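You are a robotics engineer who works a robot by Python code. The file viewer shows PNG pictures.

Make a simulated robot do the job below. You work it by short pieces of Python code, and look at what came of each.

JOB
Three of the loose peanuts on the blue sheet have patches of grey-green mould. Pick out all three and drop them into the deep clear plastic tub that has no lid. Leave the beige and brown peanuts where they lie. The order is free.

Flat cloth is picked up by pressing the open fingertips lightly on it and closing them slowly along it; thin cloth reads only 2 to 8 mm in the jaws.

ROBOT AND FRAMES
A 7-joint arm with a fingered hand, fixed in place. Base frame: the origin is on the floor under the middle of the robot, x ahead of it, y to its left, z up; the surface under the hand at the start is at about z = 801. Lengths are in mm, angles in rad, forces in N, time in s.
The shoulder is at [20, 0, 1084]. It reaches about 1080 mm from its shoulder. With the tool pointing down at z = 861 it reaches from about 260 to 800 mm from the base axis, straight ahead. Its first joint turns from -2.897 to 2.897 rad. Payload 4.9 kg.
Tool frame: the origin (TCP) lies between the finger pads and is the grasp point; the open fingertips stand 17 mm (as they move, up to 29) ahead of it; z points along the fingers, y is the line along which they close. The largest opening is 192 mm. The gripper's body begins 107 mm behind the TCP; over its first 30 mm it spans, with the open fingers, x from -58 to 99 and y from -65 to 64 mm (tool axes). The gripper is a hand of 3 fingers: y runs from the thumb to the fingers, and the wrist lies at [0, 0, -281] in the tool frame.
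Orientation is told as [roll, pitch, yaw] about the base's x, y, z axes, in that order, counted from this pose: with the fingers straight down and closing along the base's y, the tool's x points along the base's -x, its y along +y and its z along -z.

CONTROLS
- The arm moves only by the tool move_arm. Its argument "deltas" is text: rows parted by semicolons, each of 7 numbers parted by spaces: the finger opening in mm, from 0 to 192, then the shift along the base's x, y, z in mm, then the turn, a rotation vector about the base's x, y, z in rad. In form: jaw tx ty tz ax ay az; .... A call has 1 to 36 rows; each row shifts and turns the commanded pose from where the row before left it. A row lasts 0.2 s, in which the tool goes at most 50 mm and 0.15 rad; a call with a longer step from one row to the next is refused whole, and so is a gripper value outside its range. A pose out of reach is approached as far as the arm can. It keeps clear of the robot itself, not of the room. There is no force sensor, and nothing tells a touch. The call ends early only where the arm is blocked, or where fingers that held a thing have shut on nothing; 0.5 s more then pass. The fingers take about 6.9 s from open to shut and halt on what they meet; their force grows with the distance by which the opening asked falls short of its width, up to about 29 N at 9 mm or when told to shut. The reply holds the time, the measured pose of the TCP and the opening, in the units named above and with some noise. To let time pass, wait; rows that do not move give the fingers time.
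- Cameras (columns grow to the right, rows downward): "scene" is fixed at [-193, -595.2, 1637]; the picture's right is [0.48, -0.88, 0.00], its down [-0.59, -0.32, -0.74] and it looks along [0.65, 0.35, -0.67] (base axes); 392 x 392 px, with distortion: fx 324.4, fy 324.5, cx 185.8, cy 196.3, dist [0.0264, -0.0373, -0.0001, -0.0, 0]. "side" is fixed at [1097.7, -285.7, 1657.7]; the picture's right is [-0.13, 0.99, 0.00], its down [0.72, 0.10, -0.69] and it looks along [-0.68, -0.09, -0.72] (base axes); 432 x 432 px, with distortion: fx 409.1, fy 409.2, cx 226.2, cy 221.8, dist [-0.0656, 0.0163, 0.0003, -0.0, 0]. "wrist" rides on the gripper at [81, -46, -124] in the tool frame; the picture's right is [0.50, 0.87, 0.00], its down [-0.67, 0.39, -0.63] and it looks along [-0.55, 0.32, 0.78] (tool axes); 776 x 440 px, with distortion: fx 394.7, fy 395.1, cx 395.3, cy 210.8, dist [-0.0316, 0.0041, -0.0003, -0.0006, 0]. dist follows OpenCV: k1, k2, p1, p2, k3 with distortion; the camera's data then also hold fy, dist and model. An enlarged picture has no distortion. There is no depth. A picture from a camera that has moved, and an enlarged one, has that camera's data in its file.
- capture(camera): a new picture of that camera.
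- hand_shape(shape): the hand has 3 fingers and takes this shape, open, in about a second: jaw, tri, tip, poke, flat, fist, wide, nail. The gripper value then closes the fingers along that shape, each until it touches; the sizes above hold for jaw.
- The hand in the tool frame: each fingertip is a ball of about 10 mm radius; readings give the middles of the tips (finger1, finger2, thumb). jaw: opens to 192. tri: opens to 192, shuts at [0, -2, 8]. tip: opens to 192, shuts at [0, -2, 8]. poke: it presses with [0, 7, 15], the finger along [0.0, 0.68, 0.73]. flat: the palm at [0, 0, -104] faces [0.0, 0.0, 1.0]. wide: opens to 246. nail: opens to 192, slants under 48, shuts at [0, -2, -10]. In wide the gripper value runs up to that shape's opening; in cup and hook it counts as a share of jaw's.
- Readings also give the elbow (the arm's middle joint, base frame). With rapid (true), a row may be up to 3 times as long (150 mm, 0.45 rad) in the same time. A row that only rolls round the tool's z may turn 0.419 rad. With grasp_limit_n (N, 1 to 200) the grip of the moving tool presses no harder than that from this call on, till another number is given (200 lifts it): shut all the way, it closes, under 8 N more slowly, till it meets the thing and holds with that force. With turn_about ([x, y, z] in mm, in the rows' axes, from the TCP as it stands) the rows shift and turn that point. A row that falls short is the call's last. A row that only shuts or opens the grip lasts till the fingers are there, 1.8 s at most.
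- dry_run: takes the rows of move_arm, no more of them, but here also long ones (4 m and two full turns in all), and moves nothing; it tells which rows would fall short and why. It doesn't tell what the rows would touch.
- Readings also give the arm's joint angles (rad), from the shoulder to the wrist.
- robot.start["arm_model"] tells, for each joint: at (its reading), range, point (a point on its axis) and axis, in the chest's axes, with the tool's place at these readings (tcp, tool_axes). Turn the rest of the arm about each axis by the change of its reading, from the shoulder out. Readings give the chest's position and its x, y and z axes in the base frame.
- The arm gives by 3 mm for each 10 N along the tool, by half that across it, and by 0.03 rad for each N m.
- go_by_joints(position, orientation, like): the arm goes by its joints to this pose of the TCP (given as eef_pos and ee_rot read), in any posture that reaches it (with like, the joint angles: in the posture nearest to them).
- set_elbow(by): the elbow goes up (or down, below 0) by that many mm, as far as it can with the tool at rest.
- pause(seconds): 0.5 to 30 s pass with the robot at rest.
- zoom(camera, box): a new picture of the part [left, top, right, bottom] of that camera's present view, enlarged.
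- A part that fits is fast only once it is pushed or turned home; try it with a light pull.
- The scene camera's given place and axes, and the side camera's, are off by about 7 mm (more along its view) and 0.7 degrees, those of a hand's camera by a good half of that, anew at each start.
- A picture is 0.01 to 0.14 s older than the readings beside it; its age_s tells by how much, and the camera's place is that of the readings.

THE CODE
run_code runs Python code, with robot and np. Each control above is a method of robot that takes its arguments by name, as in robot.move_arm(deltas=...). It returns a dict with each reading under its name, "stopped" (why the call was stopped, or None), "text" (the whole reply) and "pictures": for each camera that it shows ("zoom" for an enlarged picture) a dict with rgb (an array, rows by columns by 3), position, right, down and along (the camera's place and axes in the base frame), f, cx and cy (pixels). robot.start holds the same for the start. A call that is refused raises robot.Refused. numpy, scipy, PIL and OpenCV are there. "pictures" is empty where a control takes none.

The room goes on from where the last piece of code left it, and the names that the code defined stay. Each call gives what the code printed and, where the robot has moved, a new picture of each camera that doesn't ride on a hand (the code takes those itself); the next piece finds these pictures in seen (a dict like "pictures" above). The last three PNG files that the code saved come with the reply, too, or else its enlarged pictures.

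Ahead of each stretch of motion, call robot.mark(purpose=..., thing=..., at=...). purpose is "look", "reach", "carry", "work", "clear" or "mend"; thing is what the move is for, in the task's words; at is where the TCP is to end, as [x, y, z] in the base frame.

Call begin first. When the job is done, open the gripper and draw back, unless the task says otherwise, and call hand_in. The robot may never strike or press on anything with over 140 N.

Request:
begin()

```text
The code runs in /workdir/runs/start0.
time_s: 0.0
eef_pos: [441.6, -54.7, 1168.1]
ee_rot: [-0.001, 0.0, 0.002]
width: 191.8
shape: jaw
fingertips: [[91.2, 52.9, 7.2], [-90.8, 53.4, 7.8], [0.0, -105.6, 8.7]]
joint angles: [-0.031, -0.192, 0.148, 1.698, 0.0, 1.489, -1.539]
elbow: [16.4, -0.3, 1445.7]
chest position: [-0.3, -0.5, 1083.5]
chest axes: [[1.0, 0.0002, 0.0], [-0.0002, 1.0, 0.0], [0.0, 0.0, 1.0]]
at 0 s; pictures: scene, side
```

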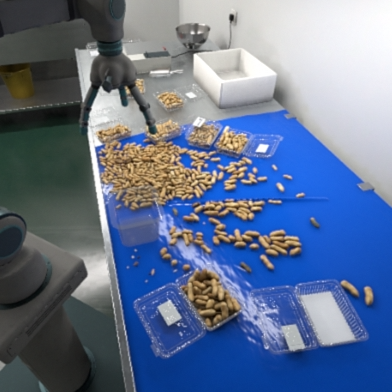

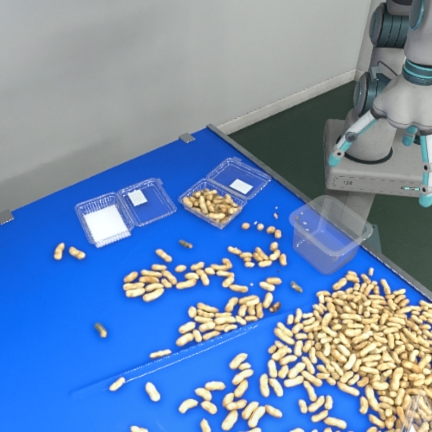

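```python
print(robot.start.keys())
print(robot.start['arm_model'])
from PIL import Image
def save(p,name):
    Image.fromarray(p['rgb']).save(name)
zs={}
for i,b in enumerate([[60,220,200,360],[170,190,310,330],[90,300,230,432]]):
    r=robot.zoom(camera='side',box=b)
    p=r['pictures']['zoom']; zs[i]=p
    print({k:(v if k!='rgb' else v.shape) for k,v in p.items()})
    save(p,f'z{i}.png')
```

```text
dict_keys(['stopped', 'text', 'time_s', 'eef_pos', 'ee_rot', 'width', 'shape', 'fingertips', 'joint angles', 'elbow', 'chest position', 'chest axes', 'pictures', 'arm_model'])
{'at': [-0.03176, -0.19199, 0.14783, 1.69786, -0.00017, 1.48789, -1.53921], 'range': [[-2.86234, 2.86234], [-1.46608, 2.05949], [-0.45379, 1.65806], [0.03491, 2.56563], [-2.86234, 2.86234], [-2.00713, 2.00713], [-3.00197, 3.00197]], 'point': [[20.0, 0.0, -173.2], [20.0, 0.0, 0.2], [-14.5, -1.1, 177.8], [17.0, -0.1, 360.2], [154.6, 4.2, 388.5], [442.1, -54.9, 364.8], [442.1, -54.9, 294.8]], 'axis': [[0.0, 0.0, -1.0], [-0.0317, 0.9995, 0.0], [-0.0317, 0.9995, 0.0], [-0.0317, 0.9995, 0.0], [0.9961, 0.0316, -0.0828], [-0.0317, 0.9995, -0.0001], [0.0, -0.0001, -1.0]], 'slides': [False, False, False, False, False, False, False], 'tcp': [442.1, -54.9, 83.7], 'tool_axes': [[-1.0, -0.0001, 0.0], [-0.0001, 1.0, -0.0001], [0.0, -0.0001, -1.0]]}
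{'position': array([1097.7, -285.7, 1657.7]), 'right': array([-0.1338,  0.991 ,  0.    ]), 'down': array([ 0.7163,  0.0967, -0.6911]), 'along': array([-0.6849, -0.0925, -0.7228]), 'f': 1236.7, 'cx': 511.1, 'cy': 6.2, 'age_s': 0.1, 'rgb': (432, 432, 3)}
{'position': array([1097.7, -285.7, 1657.7]), 'right': array([-0.1338,  0.991 ,  0.    ]), 'down': array([ 0.7163,  0.0967, -0.6911]), 'along': array([-0.6849, -0.0925, -0.7228]), 'f': 1254.2, 'cx': 173.3, 'cy': 97.9, 'age_s': 0.1, 'rgb': (432, 432, 3)}
{'position': array([1097.7, -285.7, 1657.7]), 'right': array([-0.1338,  0.991 ,  0.    ]), 'down': array([ 0.7163,  0.0967, -0.6911]), 'along': array([-0.6849, -0.0925, -0.7228]), 'f': 1234.4, 'cx': 420.4, 'cy': -226.7, 'age_s': 0.1, 'rgb': (432, 432, 3)}
at 0 s; pictures: z0.png, z1.png, z2.png
```

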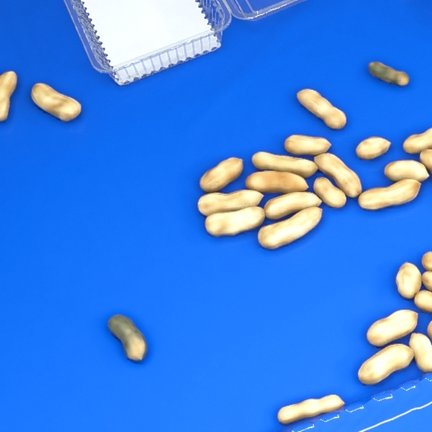

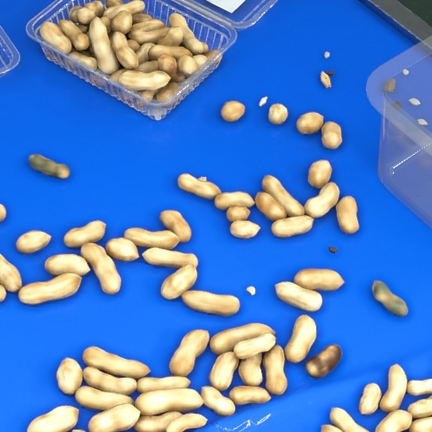

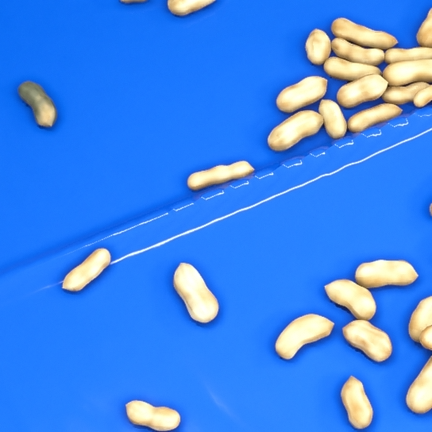

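```python
def zoom(cam,c,h):
    r=robot.zoom(camera=cam,box=[c[0]-h,c[1]-h,c[0]+h,c[1]+h])
    return r['pictures']['zoom']
side_c={'A':(101,330),'B':(186,244),'C':(296,286),'D':(275,307)}
scene_c={'A':(314,222),'B':(245,266),'C':(175,211),'D':(193,218)}
Z={}
for k in side_c:
    Z[k,'side']=zoom('side',side_c[k],24)
    Z[k,'scene']=zoom('scene',scene_c[k],24)
for cam in ['side','scene']:
    ims=[Z[k,cam]['rgb'] for k in 'ABCD']
    Image.fromarray(np.vstack([np.hstack(ims[:2]),np.hstack(ims[2:])])).save(f'{cam}_4.png')
w=robot.capture(camera='wrist')['pictures']['wrist']; save(w,'w.png')
print({k:(v if k!='rgb' else v.shape) for k,v in w.items()})
```

```text
{'position': array([ 361.6, -101.1, 1290.7]), 'right': array([-0.5003,  0.8659, -0.0011]), 'down': array([0.6713, 0.3886, 0.6311]), 'along': array([ 0.5469,  0.3151, -0.7757]), 'f': 394.7, 'cx': 395.3, 'cy': 210.8, 'fy': 395.1, 'dist': array([-0.0316,  0.0041, -0.0003, -0.0006,  0.    ]), 'model': 'radial', 'age_s': 0.109, 'rgb': (440, 776, 3)}
at 0 s; pictures: side_4.png, scene_4.png, w.png
```

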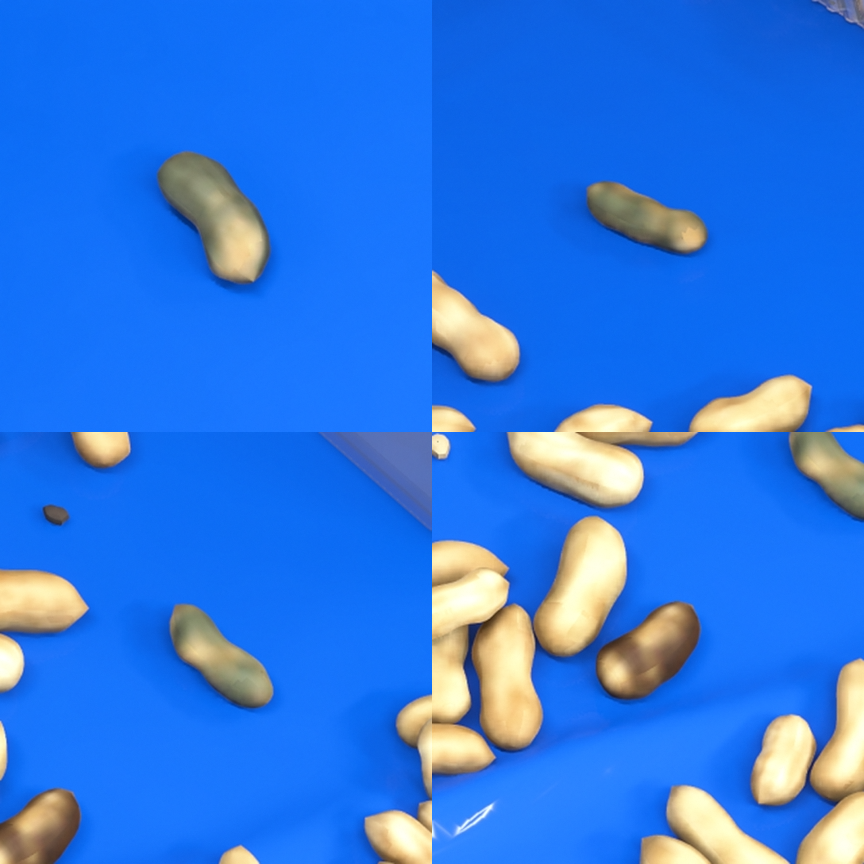

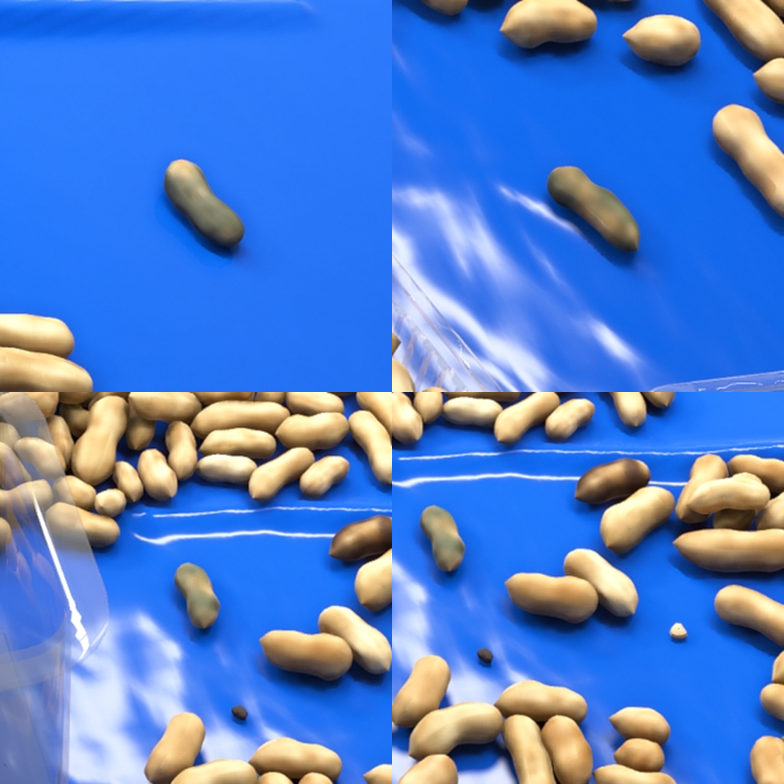

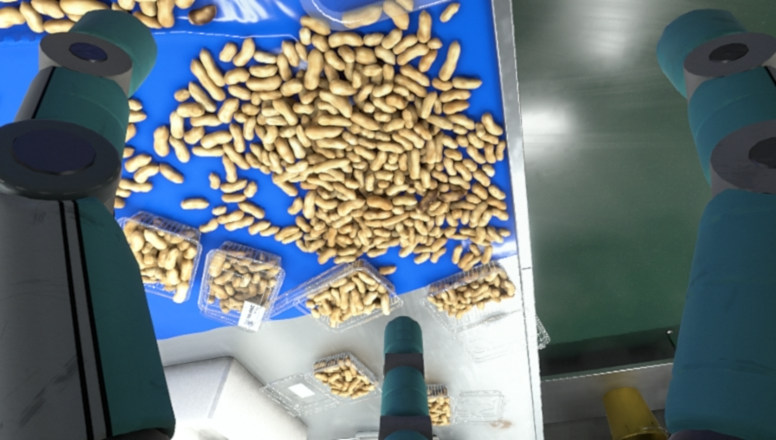

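```python
import cv2
def ray(p,u,v):
    if 'dist' in p and p['dist'] is not None:
        K=np.array([[p['f'],0,p['cx']],[0,p.get('fy',p['f']),p['cy']],[0,0,1]])
        x,y=cv2.undistortPoints(np.array([[[u,v]]],float),K,np.array(p['dist'],float))[0,0]
    else:
        x,y=(u-p['cx'])/p['f'],(v-p['cy'])/p['f']
    d=np.array(p['along'])+x*np.array(p['right'])+y*np.array(p['down'])
    return np.array(p['position'],float),d/np.linalg.norm(d)
def onz(p,u,v,z):
    o,d=ray(p,u,v); return o+d*(z-o[2])/d[2]
def tri(*obs):
    A=np.zeros((3,3));b=np.zeros(3);rs=[ray(*o) for o in obs]
    for o,d in rs:
        M=np.eye(3)-np.outer(d,d);A+=M;b+=M@o
    x=np.linalg.solve(A,b)
    return x,[np.linalg.norm(np.cross(x-o,d)) for o,d in rs]
def proj(p,X):
    X=np.array(X,float)-p['position']
    c=np.array([X@p['right'],X@p['down'],X@p['along']])
    x,y=c[0]/c[2],c[1]/c[2]
    if 'dist' in p and p['dist'] is not None:
        k1,k2,p1,p2,k3=p['dist'];r2=x*x+y*y;s=1+k1*r2+k2*r2*r2
        x,y=x*s+2*p1*x*y+p2*(r2+2*x*x),y*s+p1*(r2+2*y*y)+2*p2*x*y
    return np.array([p['cx']+p['f']*x,p['cy']+p.get('fy',p['f'])*y])
np.set_printoptions(precision=1,suppress=True)
ends={'A':[((175,160),(237,243)),((245,280),(177,163))],
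      'B':[((590-432,188),(634-392,250)),((703-432,238),(555-392,173))],
      'C':[((179,606-432),(204,628-392)),((264,702-432),(186,566-392))]}
for k,e in ends.items():
    for s,c in e:
        print(k,tri((Z[k,'side'],*s),(Z[k,'scene'],*c)),onz(Z[k,'side'],*s,809),onz(Z[k,'scene'],*c,809))
print('speck',tri((Z['C','side'],56,515-432),(Z['C','scene'],240,712-392)))
T1=zoom('side',(330,235),60);T2=zoom('scene',(136,215),45)
Image.fromarray(T1['rgb']).resize((864,864),Image.LANCZOS).save('t1.png');Image.fromarray(T2['rgb']).resize((784,784),Image.LANCZOS).save('t2.png')
```

```text
A (array([ 670.6, -638.4,  828.5]), [np.float64(4.269438866590961), np.float64(4.269438866590553)]) [ 660.9 -651.3  809. ] [ 689.1 -635.3  809. ]
A (array([ 702. , -607.1,  831.5]), [np.float64(4.916677949938184), np.float64(4.916677949938172)]) [ 691.7 -621.1  809. ] [ 724.4 -602.6  809. ]
B (array([ 394.6, -501.2,  824.6]), [np.float64(6.522580796011238), np.float64(6.522580796011197)]) [ 382.7 -511.8  809. ] [ 404. -493.  809.]
B (array([ 410.9, -463.7,  826.7]), [np.float64(6.2038944928340385), np.float64(6.203894492833944)]) [ 397.7 -473.7  809. ] [ 422.5 -454.7  809. ]
C (array([ 487.9, -195.4,  828.2]), [np.float64(8.687557633655077), np.float64(8.687557633655103)]) [ 477.7 -201.8  809. ] [ 503.9 -176.4  809. ]
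C (array([ 516.5, -171. ,  828.6]), [np.float64(9.626265984105343), np.float64(9.626265984105334)]) [ 507.  -177.8  809. ] [ 533.8 -150.   809. ]
speck (array([ 457.3, -230.2,  823. ]), [np.float64(8.79598331819024), np.float64(8.79598331819029)])
at 0 s; pictures: t1.png, t2.png
```

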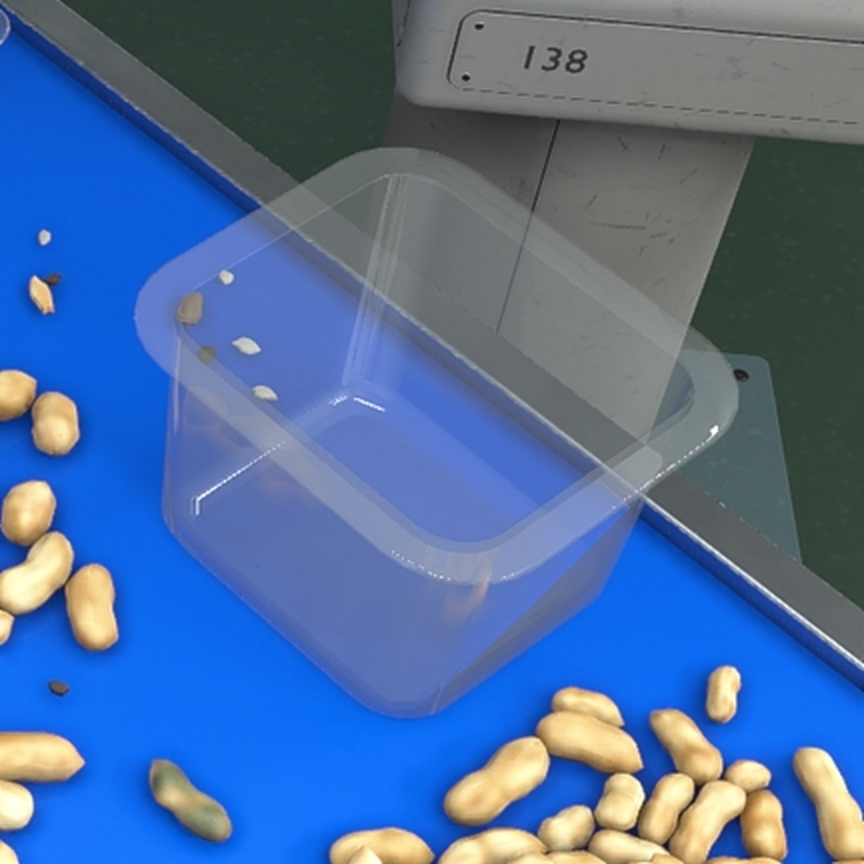

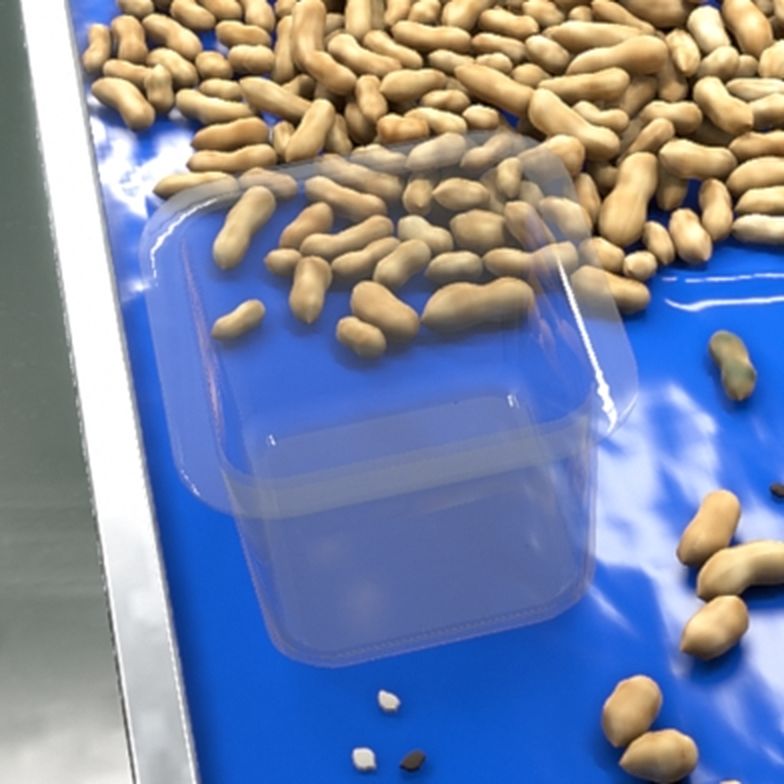

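```python
from scipy.spatial.transform import Rotation as Rot
R0=np.diag([-1.,1,-1])
def toolR(r): return Rot.from_euler('xyz',r['ee_rot']).as_matrix()@R0
def tips(r): return np.array(r['eef_pos'])+(toolR(r)@np.array(r['fingertips']).T).T
S=robot.start['pictures']
tp=tips(robot.start);print(tp)
FZ={}
for cam in ['side','scene']:
    ims=[]
    for i,t in enumerate(tp):
        c=proj(S[cam],t);print(cam,i,c)
        n=S[cam]['rgb'].shape[0]
        c=np.clip(np.round(c),24,n-24).astype(int).tolist()
        p=zoom(cam,c,24);FZ[cam,i]=p
        im=p['rgb'].copy();q=proj(p,t);print(q)
        cv2.drawMarker(im,(int(q[0]),int(q[1])),(255,0,0),0,10)
        ims.append(im)
    Image.fromarray(np.hstack(ims)).save(f'f_{cam}.png')
```

```text
[[ 350.3   -2.  1160.8]
 [ 532.3   -1.1 1160.2]
 [ 441.8 -160.3 1159.5]]
side 0 [408.  143.3]
[214.5 219.9]
side 1 [426.2 203. ]
[378.3 216.4]
side 2 [334.3 164. ]
[217.5 216.6]
scene 0 [ 89.5 138.7]
[192.2 193.2]
scene 1 [129.  110.8]
[195.6 194.5]
scene 2 [157.  138.2]
[196.  197.8]
at 0 s; pictures: f_side.png, f_scene.png
```

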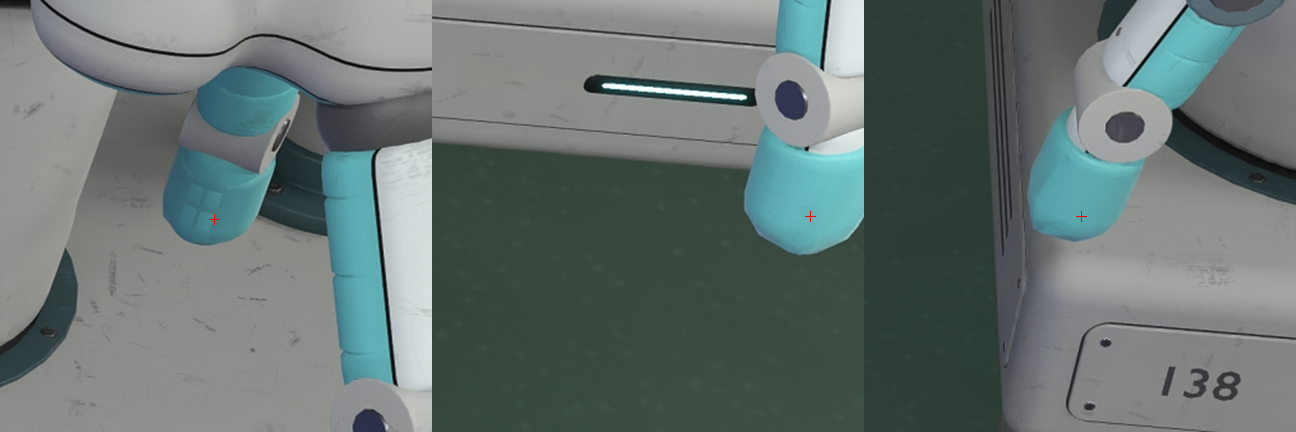

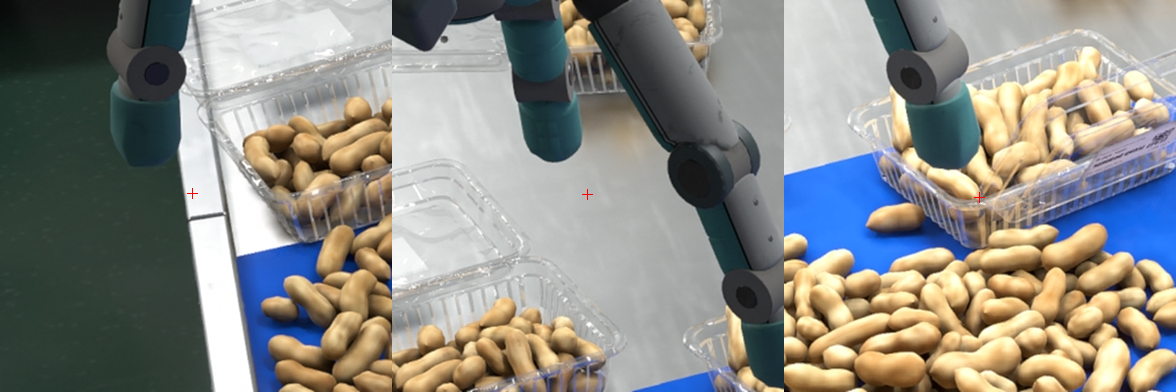

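```python
from scipy.optimize import least_squares
def corr(p,x):
    q=dict(p);R=Rot.from_rotvec(x[3:6]).as_matrix()
    q['position']=np.array(p['position'])+x[:3]
    for k in ['right','down','along']: q[k]=R@np.array(p[k])
    return q
known=[('side',FZ['side',0],(205,207),tp[0]),('side',FZ['side',1],(370,205),tp[1]),('side',FZ['side',2],(210,201),tp[2]),
 ('scene',FZ['scene',0],(146,137),tp[0]),('scene',FZ['scene',1],(161,135),tp[1]),('scene',FZ['scene',2],(164,139),tp[2])]
feats=[]
for k,e in ends.items():
    for s,c in e: feats.append((k,[('side',Z[k,'side'],s),('scene',Z[k,'scene'],c)],8))
feats.append(('speck',[('side',Z['C','side'],(56,83)),('scene',Z['C','scene'],(240,320))],2))
feats.append(('D',[('side',Z['D','side'],(649-432,650-432)),('scene',Z['D','scene'],(613-392,481-392)),('wrist',w,(202.5,15.5))],8))
feats.append(('small',[('side',T1,(723/2,694/2)),('scene',T2,(238/2,320/2)),('wrist',w,(450.5,12.5))],6))
ci={'side':0,'scene':6,'wrist':12}
def ang(p,X,uv):
    o,d=ray(p,*uv);v=X-o;n=np.linalg.norm(v);e=v-d*n
    return [e@p['right'],e@p['down']]
def res(x):
    r=[]
    for c,s in [('side',1),('scene',1),('wrist',.55)]:
        r+=list(x[ci[c]:ci[c]+3]/(6*s))+list(x[ci[c]+3:ci[c]+6]/(0.01*s))
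    r.append((x[18]-801)/3)
    for c,p,uv,X in known: r+=list(np.array(ang(corr(p,x[ci[c]:ci[c]+6]),X,uv))/1.5)
    for i,(n,obs,h) in enumerate(feats):
        X=x[19+3*i:22+3*i];r.append((X[2]-x[18]-h)/2)
        for c,p,uv in obs: r+=list(np.array(ang(corr(p,x[ci[c]:ci[c]+6]),X,uv))/1.2)
    return np.array(r)
x0=np.concatenate([np.zeros(18),[801]]+[onz(o[0][1],*o[0][2],808) for n,o,h in feats])
sol=least_squares(res,x0,x_scale=np.r_[[1,1,1,.001,.001,.001]*3,np.ones(len(x0)-18)])
xs=sol.x;print(sol.cost,xs[18])
for c in ci: print(c,xs[ci[c]:ci[c]+3],np.degrees(xs[ci[c]+3:ci[c]+6]))
for i,f in enumerate(feats): print(f[0],xs[19+3*i:22+3*i])
cs=lambda p:corr(p,xs[0:6]); cc=lambda p:corr(p,xs[6:12])
# rim corners (outer)
for s,c in [((137,312),(625,425)),((395,149),(205,503)),((738,395),(152,220)),((462,583),(540,140))]:
    print(tri((cs(T1),s[0]/2,s[1]/2),(cc(T2),c[0]/2,c[1]/2)))
def ortho(p,x0,x1,y0,y1,z,s=2):
    # image: up=+x, left=+y
    X,Y=np.meshgrid(np.arange(x1,x0,-1/s),np.arange(y1,y0,-1/s),indexing='ij')
    P=np.stack([X,Y,np.full_like(X,z)],-1)-p['position']
    a=P@p['along'];x=P@p['right']/a;y=P@p['down']/a
    if 'dist' in p:
        k1,k2,p1,p2,k3=p['dist'];r2=x*x+y*y;sc=1+k1*r2+k2*r2*r2
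        x,y=x*sc+2*p1*x*y+p2*(r2+2*x*x),y*sc+p1*(r2+2*y*y)+2*p2*x*y
    im=cv2.remap(p['rgb'],(p['cx']+p['f']*x).astype('f4'),(p['cy']+p.get('fy',p['f'])*y).astype('f4'),cv2.INTER_CUBIC)
    return im
def grid(im,x0,x1,y0,y1,s,st=50):
    im=im.copy()
    for x in range(int(np.ceil(x0/st))*st,int(x1),st):
        r=int((x1-x)*s);cv2.line(im,(0,r),(im.shape[1],r),(255,255,255),1);cv2.putText(im,str(x),(2,r-2),0,.4,(255,255,0))
    for y in range(int(np.ceil(y0/st))*st,int(y1),st):
        c=int((y1-y)*s);cv2.line(im,(c,0),(c,im.shape[0]),(255,255,255),1);cv2.putText(im,str(y),(c+2,12),0,.4,(255,255,0))
    return im
big=zoom('side',(230,280),150)
Image.fromarray(grid(ortho(cs(big),230,780,-720,-20,808,1.6),230,780,-720,-20,1.6)).save('o.png')
```

```text
5.331469501426197 801.9993608917977
side [1.8 0.5 1.1] [ 0.  -0.2 -0.1]
scene [ 4.2 -2.8 -6.9] [-0.6  0.7 -0.3]
wrist [ 1.7 -1.1 -1. ] [-0.1 -0.1 -0.1]
A [ 664.7 -650.2  809.1]
A [ 696.6 -618.9  810.6]
B [ 387.7 -509.6  809.4]
B [ 404.2 -471.8  810.5]
C [ 483.4 -201.   809.8]
C [ 512.2 -176.3  809.7]
speck [ 452.4 -236.   804.7]
D [ 564.8 -238.5  810.4]
small [425.1   2.9 808.3]
(array([ 366.9, -223.1,  916.2]), [np.float64(0.8389639562406748), np.float64(0.8389639562407704)])
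(array([ 267.7, -125. ,  918.7]), [np.float64(3.959933901829452), np.float64(3.959933901829466)])
(array([375.4, -13.1, 912.5]), [np.float64(0.20445775019936588), np.float64(0.20445775019949045)])
(array([ 478.5, -116.2,  917.2]), [np.float64(2.336814935400732), np.float64(2.336814935400687)])
at 0 s; pictures: o.png
```

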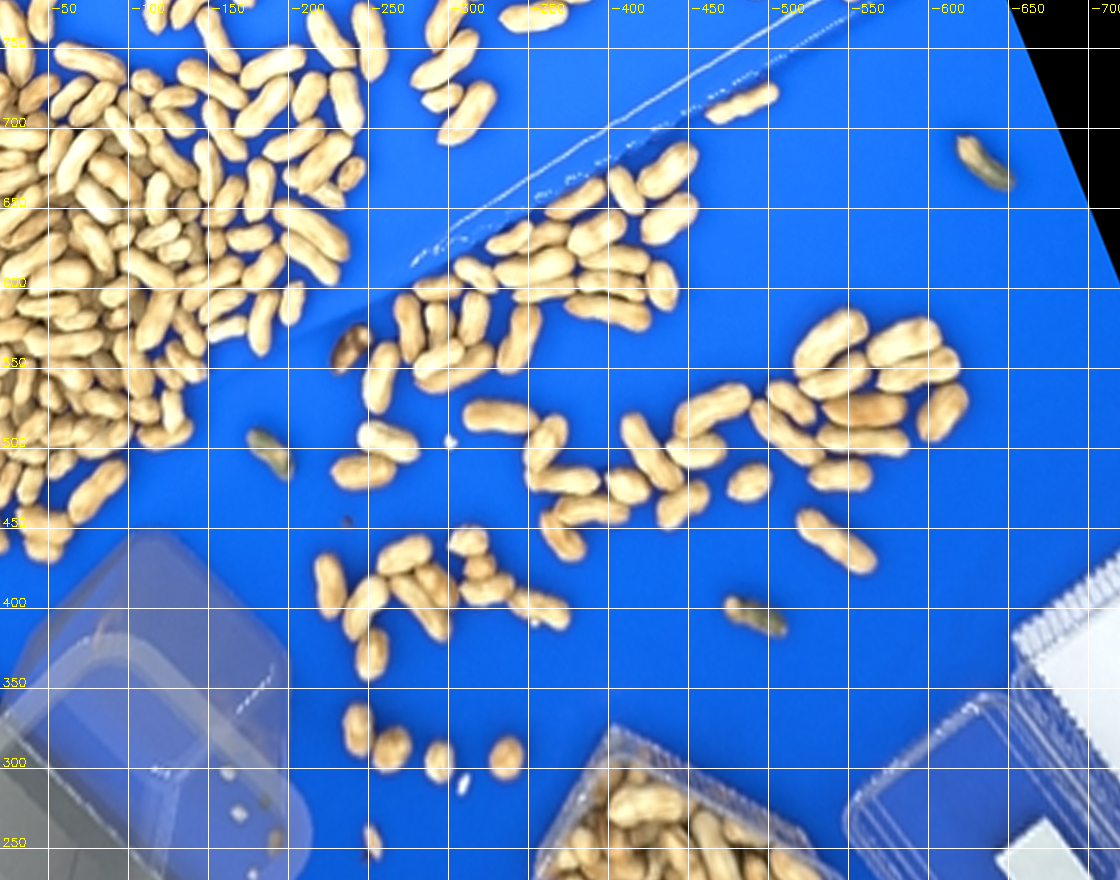

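```python
last=robot.start
def Rt(yaw,tilt=0,tdir=0):
    # base-frame rotation from the reference pose; tool z leans toward direction tdir by tilt (deg)
    a=np.radians(tdir);ax=np.array([np.sin(a),-np.cos(a),0])
    return Rot.from_rotvec(ax*np.radians(tilt))*Rot.from_euler('z',np.radians(yaw))
def cur(): return np.array(last['eef_pos'],float),Rot.from_euler('xyz',last['ee_rot'])
def rows_from(P,Rs,J):
    out=[]
    for i in range(1,len(P)):
        d=P[i]-P[i-1];a=(Rs[i]*Rs[i-1].inv()).as_rotvec()
        out.append(f"{J[i-1]:.1f} {d[0]:.2f} {d[1]:.2f} {d[2]:.2f} {a[0]:.4f} {a[1]:.4f} {a[2]:.4f}")
    return '; '.join(out)
def bez(ctrl,R1,jaw,n,start=None,rs=(0,1)):
    from math import comb
    p0,r0=start or cur()
    C=np.array([p0]+[np.array(c,float) for c in ctrl]);m=len(C)-1
    u=np.linspace(0,1,400);B=sum(comb(m,i)*(u**i*(1-u)**(m-i))[:,None]*C[i] for i in range(m+1))
    L=np.r_[0,np.cumsum(np.linalg.norm(np.diff(B,axis=0),axis=1))]+1e-9*u
    t=np.linspace(0,1,n+1);s=t*t*(3-2*t)
    P=np.stack([np.interp(s*L[-1],L,B[:,k]) for k in range(3)],1)
    rv=(R1*r0.inv()).as_rotvec()
    Rs=[Rot.from_rotvec(rv*np.clip((x-rs[0])/(rs[1]-rs[0]),0,1))*r0 for x in s]
    return rows_from(P,Rs,[jaw]*n),P
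def dry(p,R):
    p0,r0=cur();return robot.dry_run(deltas=rows_from([p0,np.array(p,float)],[r0,R],[44]))['text']
print('B',dry([392,-489,803],Rt(-53.6)))
print('C',dry([495,-185,803],Rt(41)))
print('C',dry([495,-185,803],Rt(-79)))
for t in [20,24,27,30,33]:
    print('A',t,dry([681,-635,812],Rt(-74,t,-44)))
```

```text
B every row is in reach
fingertips at the last pose, as now bent (base frame): [[381.0, -384.0, 794.0], [489.0, -531.0, 794.0], [307.0, -552.0, 794.0]]
C every row is in reach
fingertips at the last pose, as now bent (base frame): [[392.0, -205.0, 794.0], [530.0, -86.0, 794.0], [565.0, -265.0, 794.0]]
C every row is in reach
fingertips at the last pose, as now bent (base frame): [[530.0, -86.0, 794.0], [565.0, -265.0, 794.0], [391.0, -205.0, 794.0]]
A 20 would fall short: row 1 (row 1: the arm is stretched; short by 41.0 mm and 0.07 rad; no clear posture reaches the last pose from here; it does with the tool turned by [-0.262, -0.454, 0.052] rad about the base axes)
fingertips at the last pose, as now bent (base frame): [[712.0, -537.0, 786.0], [755.0, -706.0, 840.0], [584.0, -668.0, 785.0]]
A 24 would fall short: row 1 (row 1: the arm is stretched; short by 14.0 mm and 0.017 rad; no clear posture reaches the last pose from here; it does with the tool turned by [-0.262, -0.454, 0.052] rad about the base axes)
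fingertips at the last pose, as now bent (base frame): [[713.0, -539.0, 783.0], [753.0, -704.0, 847.0], [585.0, -670.0, 782.0]]
A 27 every row is in reach
fingertips at the last pose, as now bent (base frame): [[714.0, -540.0, 780.0], [752.0, -703.0, 852.0], [586.0, -671.0, 780.0]]
A 30 every row is in reach
fingertips at the last pose, as now bent (base frame): [[715.0, -541.0, 778.0], [750.0, -701.0, 857.0], [588.0, -672.0, 778.0]]
A 33 every row is in reach
fingertips at the last pose, as now bent (base frame): [[717.0, -542.0, 776.0], [748.0, -699.0, 862.0], [589.0, -673.0, 775.0]]
at 0 s; pictures: scene, side
```

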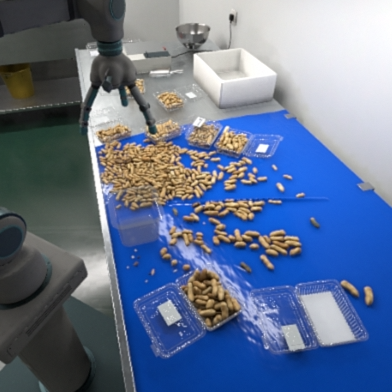

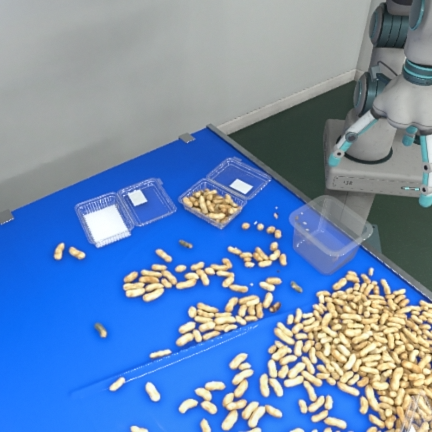

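```python
def show(r):
    global last
    last=r
    print(r['stopped'],'t',r['time_s'],'pos',r['eef_pos'],'rot',list(np.round(r['ee_rot'],3).tolist()),'w',r['width'],'\n tips',np.array(r['fingertips']).tolist(),'\n q',np.array(r['joint angles']).tolist());print(tips(r))
def mv(rows,**k):
    r=robot.move_arm(deltas=rows,**k);show(r);return r
def wrist(name='w.png'):
    p=robot.capture(camera='wrist')['pictures']['wrist'];save(p,name);return p
robot.mark(purpose='reach',thing='mouldy peanut',at=[392,-489,806])
show(robot.hand_shape(shape='nail'))
rows,P=bez([[410,-380,1120],[392,-489,1020],[392,-489,865]],Rt(-53.6),42,26)
mv(rows)
wB=wrist()
hz=zoom('side',(185,190),80);save(hz,'h1.png')
hz2=zoom('scene',(245,215),75);save(hz2,'h2.png')
```

```text
None t 0.9 pos [441.5, -54.7, 1168.1] rot [-0.001, 0.0, 0.002] w 191.8 
 tips [[91.2, 52.9, 7.2], [-90.8, 53.4, 7.8], [0.0, -105.6, 8.7]] 
 q [-0.031, -0.192, 0.148, 1.698, 0.0, 1.489, -1.539]
[[ 350.2   -2.  1160.8]
 [ 532.2   -1.1 1160.2]
 [ 441.7 -160.3 1159.5]]
None t 6.5 pos [393.7, -487.5, 864.6] rot [0.0, 0.005, -0.934] w 41.1 
 tips [[25.8, 14.9, -11.0], [-26.1, 15.2, -11.8], [0.3, -30.5, -9.9]] 
 q [0.808, 0.463, 0.337, 1.351, 0.0, 0.995, -1.445]
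[[ 390.4 -457.9  875.7]
 [ 421.5 -499.5  876.3]
 [ 369.  -505.4  874.5]]
at 7 s; pictures: scene, side, w.png, h1.png, h2.png
```

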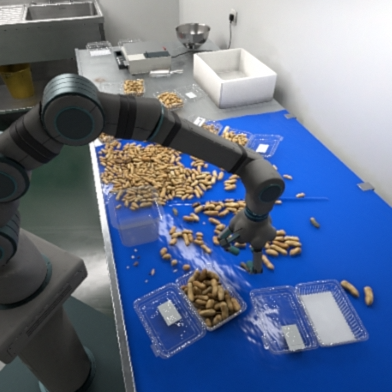

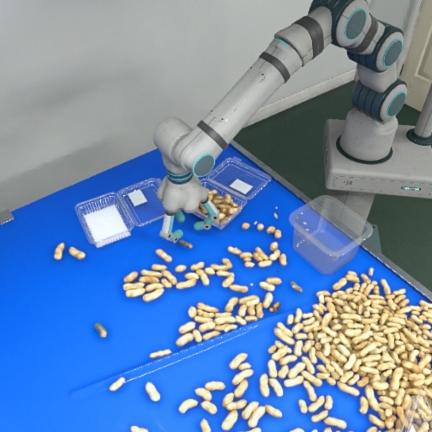

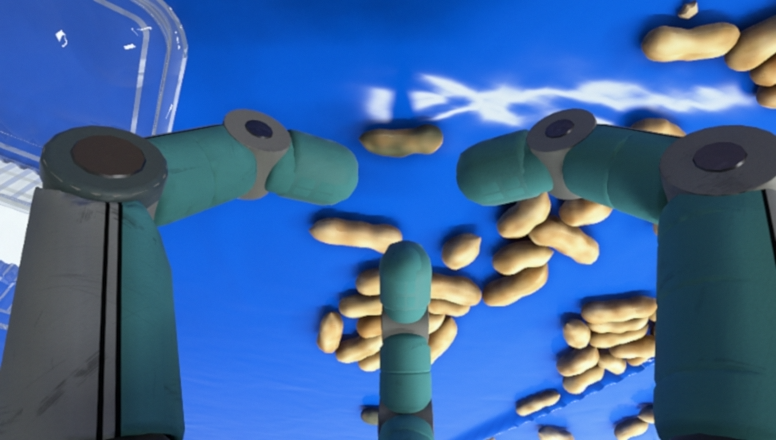

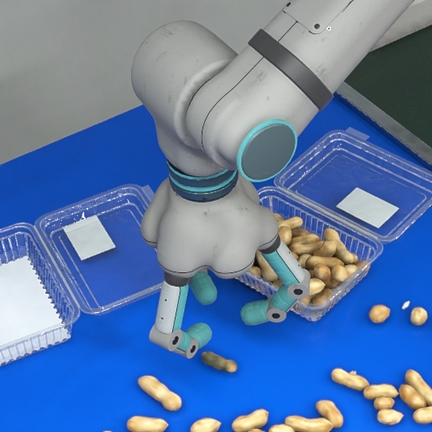

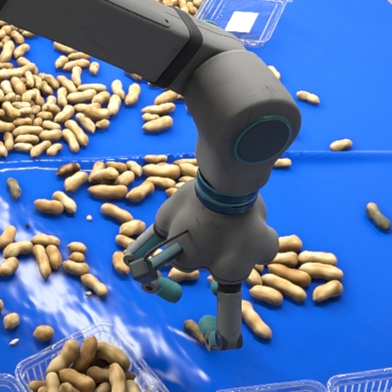

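```python
rB=last
def zoomw(box):
    return robot.zoom(camera='wrist',box=box)['pictures']['zoom']
zb=zoomw([280,110,540,290]);print(zb['rgb'].shape)
im=zb['rgb'].copy()
for t in tips(last):
    q=proj(zb,t);rad=zb['f']*10/((t-zb['position'])@zb['along']);print(q,rad)
    cv2.circle(im,(int(q[0]),int(q[1])),int(rad),(255,0,0),1)
Image.fromarray(im).save('zb.png')
for u,v in [(360,139),(443,137),(401,140)]: print(onz(wB,u,v,809))
print(tri((wB,360,139),(cs(Z['B','side']),590-432,188),(cc(Z['B','scene']),634-392,250)))
print(tri((wB,443,137),(cs(Z['B','side']),703-432,238),(cc(Z['B','scene']),555-392,173)))
Rm=toolR(last);p0=np.array(last['eef_pos'])
for uv,xx in [((258,128),11),((108,157),13),((330,175),0)]:
    o,d=ray(wB,*uv);o=Rm.T@(o-p0);d=Rm.T@d
    print(o+d*(xx-o[0])/d[0])
h1=zoom('side',(185,222),36);im=h1['rgb'].copy()
for t in tips(last):
    q=proj(cs(h1),t);rad=h1['f']*10/((t-h1['position'])@h1['along'])
    cv2.circle(im,(int(q[0]),int(q[1])),int(rad),(255,0,0),1)
Image.fromarray(im).resize((864,864),Image.LANCZOS).save('h1.png')
```

```text
(443, 776, 3)
[536.6 168.7] 71.04890485732037
[353.4 391. ] 58.94807543787696
[167.2 160.6] 70.83574572956869
[ 392.4 -506.6  809. ]
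[ 408.2 -467.4  809. ]
[ 401.2 -487.7  809. ]
(array([ 389.6, -508.3,  809.8]), [np.float64(3.077995682570526), np.float64(1.5543215244348474), np.float64(2.2198114918326137)])
(array([ 405.4, -470.2,  811.4]), [np.float64(3.253180271886481), np.float64(1.2122538608181477), np.float64(2.327930470319203)])
[ 11.  -54.3 -16. ]
[ 13.  -76.8 -53.5]
[  0.  -27.   -6.9]
at 7 s; pictures: zb.png, h1.png
```

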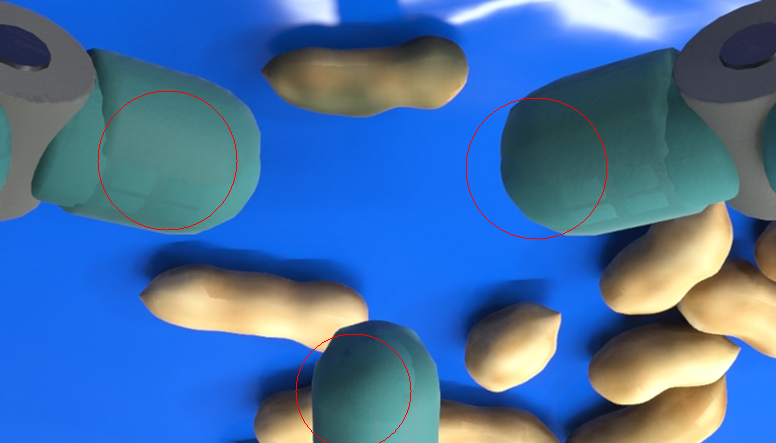

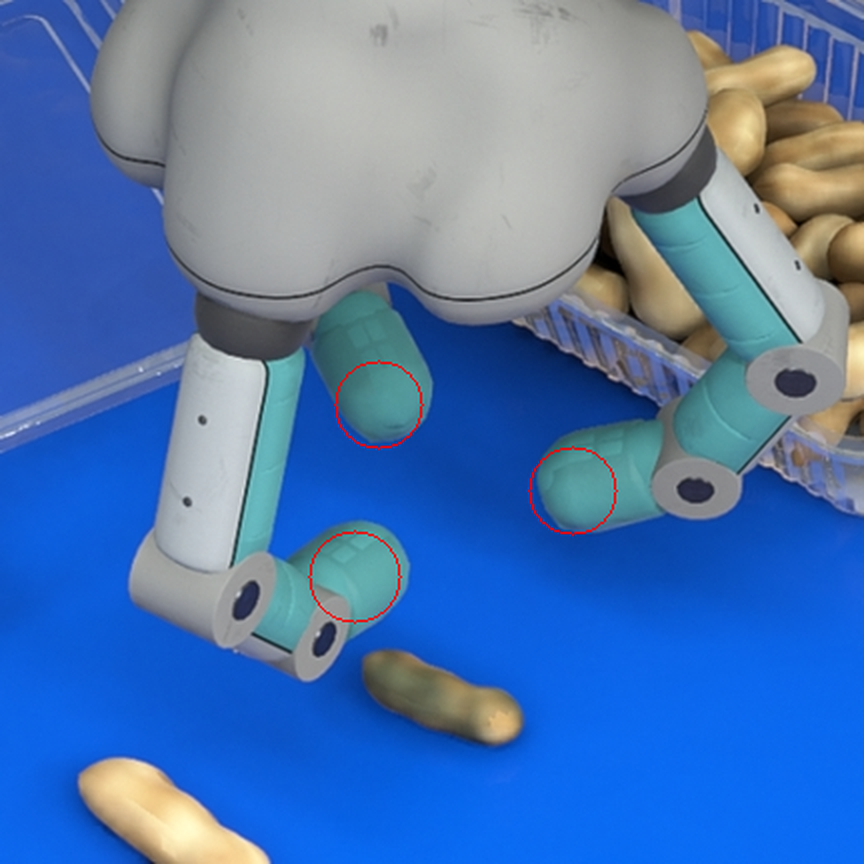

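```python
def corrw(p,x):
    M=np.stack([p['right'],p['down'],p['along']],1)
    return corr(p,np.r_[M@x[:3],M@x[3:6]])
tB=tips(rB)
known+=[('wrist',zb,(571,165),tB[0]),('wrist',zb,(376,379),tB[1]),('wrist',zb,(191,160),tB[2]),
 ('side',h1,(291,241),tB[0]),('side',h1,(182,285),tB[1]),('side',h1,(192,199.5),tB[2])]
feats[2][1].append(('wrist',zb,(264,73)));feats[3][1].append(('wrist',zb,(466,70)))
def CR(c,p,x): return (corrw if c=='wrist' else corr)(p,x[ci[c]:ci[c]+6])
def res(x):
    r=[]
    for c,s in [('side',1),('scene',1),('wrist',.55)]:
        r+=list(x[ci[c]:ci[c]+3]/(6*s))+list(x[ci[c]+3:ci[c]+6]/(0.01*s))
    r.append((x[18]-801)/3)
    for c,p,uv,X in known: r+=list(np.array(ang(CR(c,p,x),X,uv))/(0.8 if c=='wrist' else 1.5))
    for i,(n,obs,h) in enumerate(feats):
        X=x[19+3*i:22+3*i];r.append((X[2]-x[18]-h)/2)
        for c,p,uv in obs: r+=list(np.array(ang(CR(c,p,x),X,uv))/1.2)
    return np.array(r)
def solve():
    global xs
    x0=np.concatenate([np.zeros(18),[801]]+[onz(o[0][1],*o[0][2],808) for n,o,h in feats])
    sol=least_squares(res,x0,x_scale=np.r_[[1,1,1,.001,.001,.001]*3,np.ones(len(x0)-18)])
    xs=sol.x;print(sol.cost,xs[18])
    for c in ci: print(c,xs[ci[c]:ci[c]+3],np.degrees(xs[ci[c]+3:ci[c]+6]))
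    for i,f in enumerate(feats): print(f[0],xs[19+3*i:22+3*i])
solve()
cw=lambda p:corrw(p,xs[12:18])
# finger1 joint caps seen from the side camera, and thumb caps from the wrist camera
n1=np.array([-.5,.866,0]);e1=np.array([.866,.5,0])
for uv,xx in [((696/2,490/2),10.5),((796/2,382/2),12)]:
    o,d=ray(cs(h1),*uv);o=Rm.T@(o-p0);d=Rm.T@d;X=o+d*(xx-o@n1)/(d@n1);print('side',X@e1,X[2])
for uv,xx in [((258,128),10.5),((108,157),12)]:
    o,d=ray(cw(wB),*uv);o=Rm.T@(o-p0);d=Rm.T@d;print('wrist',o+d*(xx-o[0])/d[0])
def foot(im,box,s,c,yaw,r0,r1,col=(255,0,0)):
    x0,x1,y0,y1=box
    for a in [150,30,-90]:
        a=np.radians(a+yaw);e=np.array([np.cos(a),np.sin(a)]);n=np.array([-e[1],e[0]])*11
        pts=np.array([c+e*r0+n,c+e*r1+n,c+e*r1-n,c+e*r0-n])
        cv2.polylines(im,[np.stack([(y1-pts[:,1])*s,(x1-pts[:,0])*s],1).astype('i4')],True,col,1)
    return im
box=(290,510,-600,-380)
im=grid(ortho(cs(big),*box,809,4),*box,4)
foot(im,box,4,np.array([393,-488.]),-53.6,21,68)
Image.fromarray(im).save('o.png')
im=grid(ortho(cw(wB),*box,809,4),*box,4)
foot(im,box,4,np.array([393,-488.]),-53.6,21,68)
Image.fromarray(im).save('o2.png')
```

```text
9.227805480300326 802.6408274020898
side [3.2 1.4 2.9] [ 0.  -0.2  0.1]
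scene [ 4.8 -2.6 -7.5] [-0.7  0.6 -0.2]
wrist [-3.7  0.3  0.8] [-0.2 -0.1  0. ]
A [ 668.3 -650.2  810.2]
A [ 700.1 -618.9  811.7]
B [ 390.8 -510.4  810.2]
B [ 407.  -472.3  811.1]
C [ 485.2 -201.5  810.3]
C [ 514.1 -176.7  810.2]
speck [ 454.4 -236.6  805.2]
D [ 566.7 -238.9  811. ]
small [426.5   2.2 808.6]
side 56.403322129314276 -21.241972396640108
side 78.8765735673276 -56.78401619190231
wrist [ 10.5 -56.9 -19.4]
wrist [ 12.  -78.9 -55. ]
at 7 s; pictures: o.png, o2.png
```

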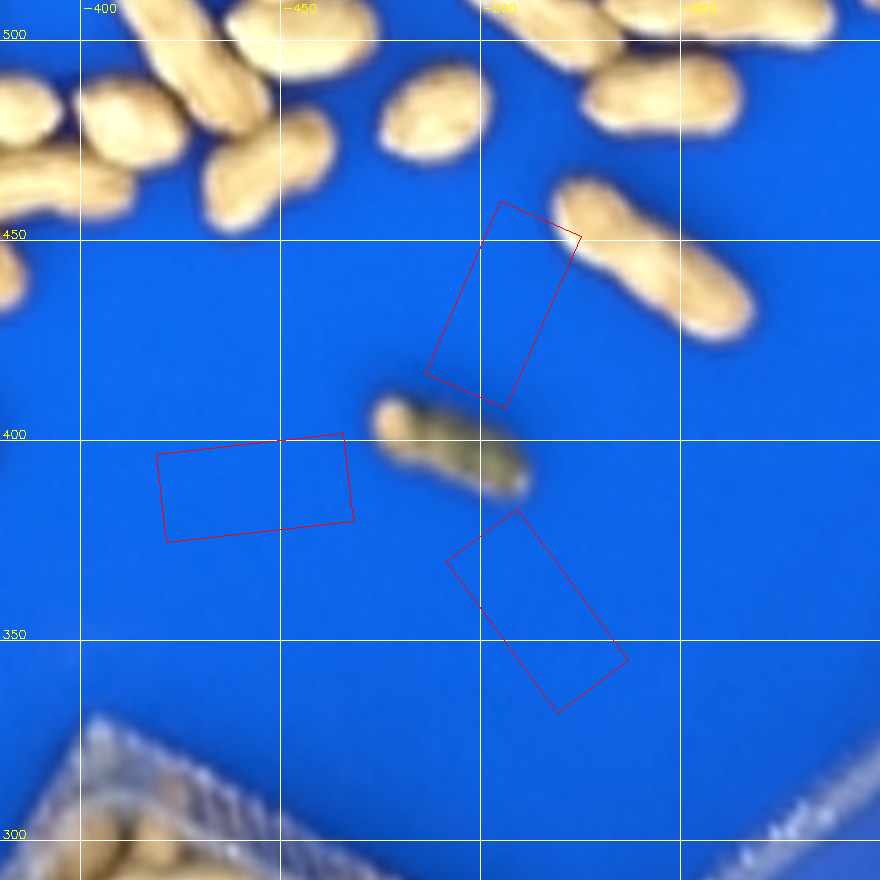

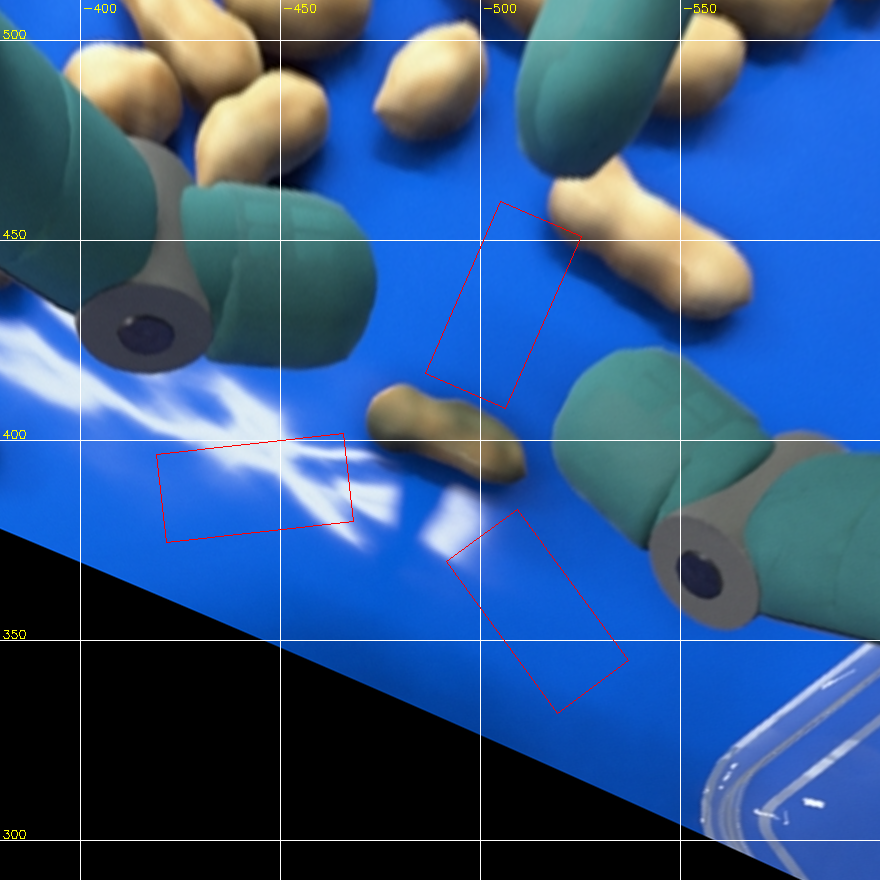

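```python
robot.mark(purpose='reach',thing='mouldy peanut',at=[394.5,-489,803])
rows,P=bez([[394.5,-489,835],[394.5,-489,803]],Rt(-48),38,8)
mv(rows,grasp_limit_n=5)
w2=wrist()
h1=zoom('side',(185,236),36);Image.fromarray(h1['rgb']).resize((864,864),Image.LANCZOS).save('h1.png')
```

```text
None t 8.5 pos [394.2, -490.5, 802.1] rot [0.005, -0.005, -0.843] w 38.6 
 tips [[25.0, 14.2, -10.6], [-25.1, 13.8, -11.2], [0.3, -27.6, -11.0]] 
 q [0.812, 0.536, 0.379, 1.335, 0.007, 0.888, -1.543]
[[ 388.1 -462.4  812.6]
 [ 421.1 -500.1  813.5]
 [ 373.3 -508.6  813. ]]
at 9 s; pictures: scene, side, w.png, h1.png
```

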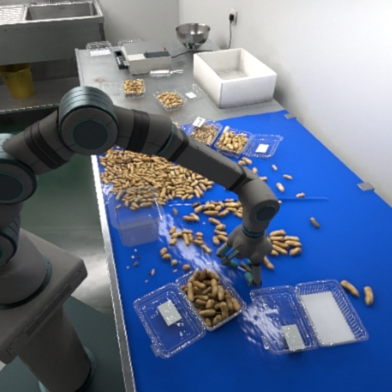

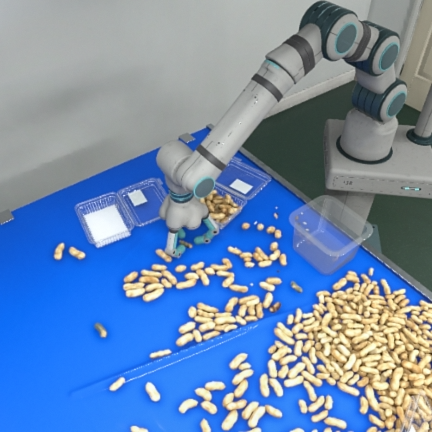

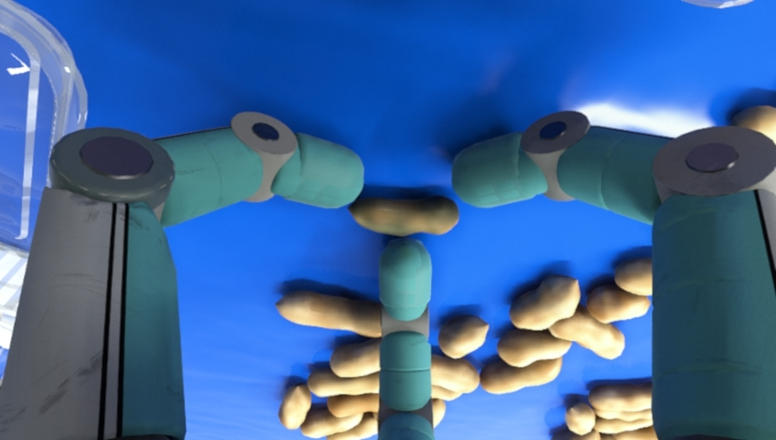

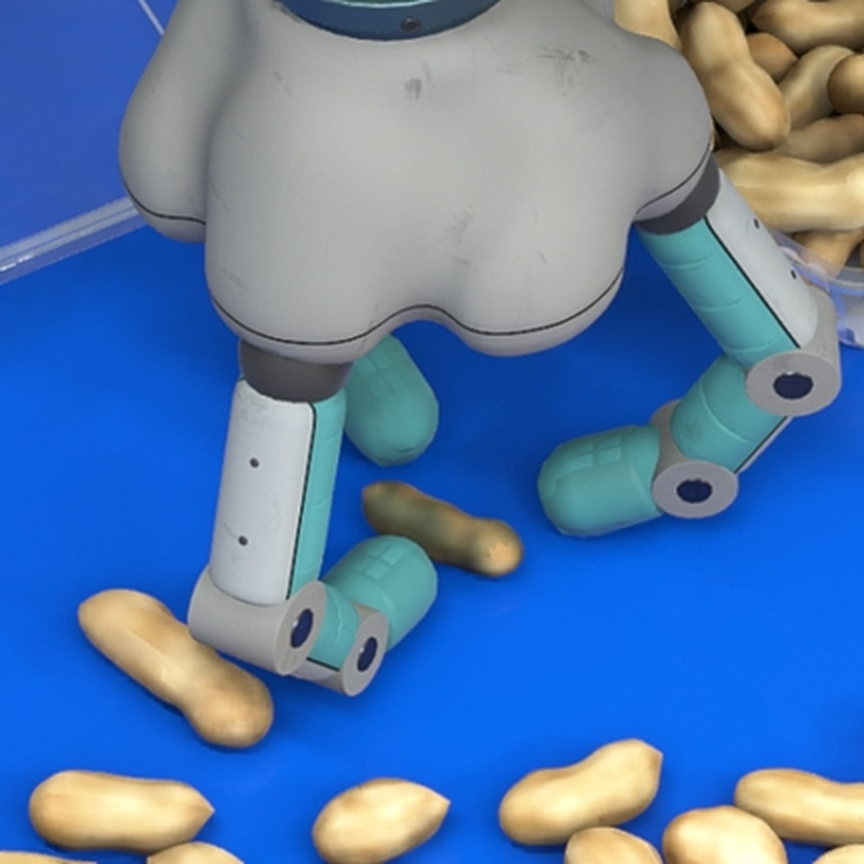

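```python
zb2=zoomw([280,110,540,290]);save(zb2,'zb.png')
print(tri((cw(w2),349,208),(cw(zb),264,73),(cs(h1),181.5,245)))
print(tri((cw(w2),459,214),(cw(zb),466,70),(cs(h1),260,276)))
print(tri((cw(w2),349,208),(cw(zb),264,73)))
print(tri((cw(w2),277,305),(cw(zb),140,296)),tri((cw(w2),277,305),(cw(zb),140,296),(cs(h1),40,301)))
```

```text
(array([ 390.9, -511.2,  809.4]), [np.float64(0.8061213574975369), np.float64(0.9232738576832631), np.float64(0.4836269765516227)])
(array([ 405.8, -472. ,  811.3]), [np.float64(0.949337124621646), np.float64(0.9970035644729809), np.float64(0.21161275732651924)])
(array([ 394.8, -513.3,  802.8]), [np.float64(0.3559030995274294), np.float64(0.3559030995275469)])
(array([ 436.2, -568.3,  807.9]), [np.float64(0.07155157948900667), np.float64(0.0715515794889802)]) (array([ 433.4, -566.4,  811. ]), [np.float64(0.6453839442871058), np.float64(0.5079112003435052), np.float64(0.6967418789792481)])
at 9 s; pictures: zb.png
```

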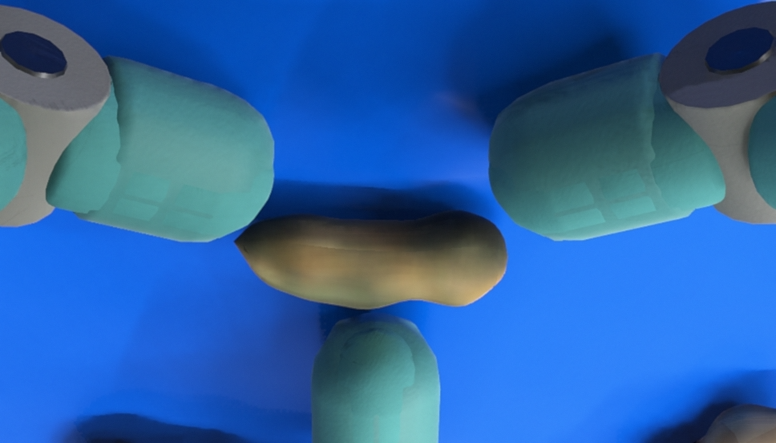

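```python
robot.mark(purpose='reach',thing='mouldy peanut',at=[394,-490,800])
mv('38 0 0 -2 0 0 0; 0 0 0 0 0 0 0',grasp_limit_n=5)
zb2=zoomw([280,110,540,290]);save(zb2,'zb.png')
```

```text
None t 10.2 pos [394.1, -490.8, 801.4] rot [0.005, -0.005, -0.843] w 20.1 
 tips [[16.3, 7.5, -10.5], [-17.1, 8.9, -11.2], [0.6, -17.9, -11.7]] 
 q [0.812, 0.538, 0.38, 1.335, 0.007, 0.885, -1.543]
[[ 388.8 -473.6  811.9]
 [ 412.  -497.6  812.7]
 [ 380.3 -502.3  813. ]]
at 10 s; pictures: scene, side, zb.png
```

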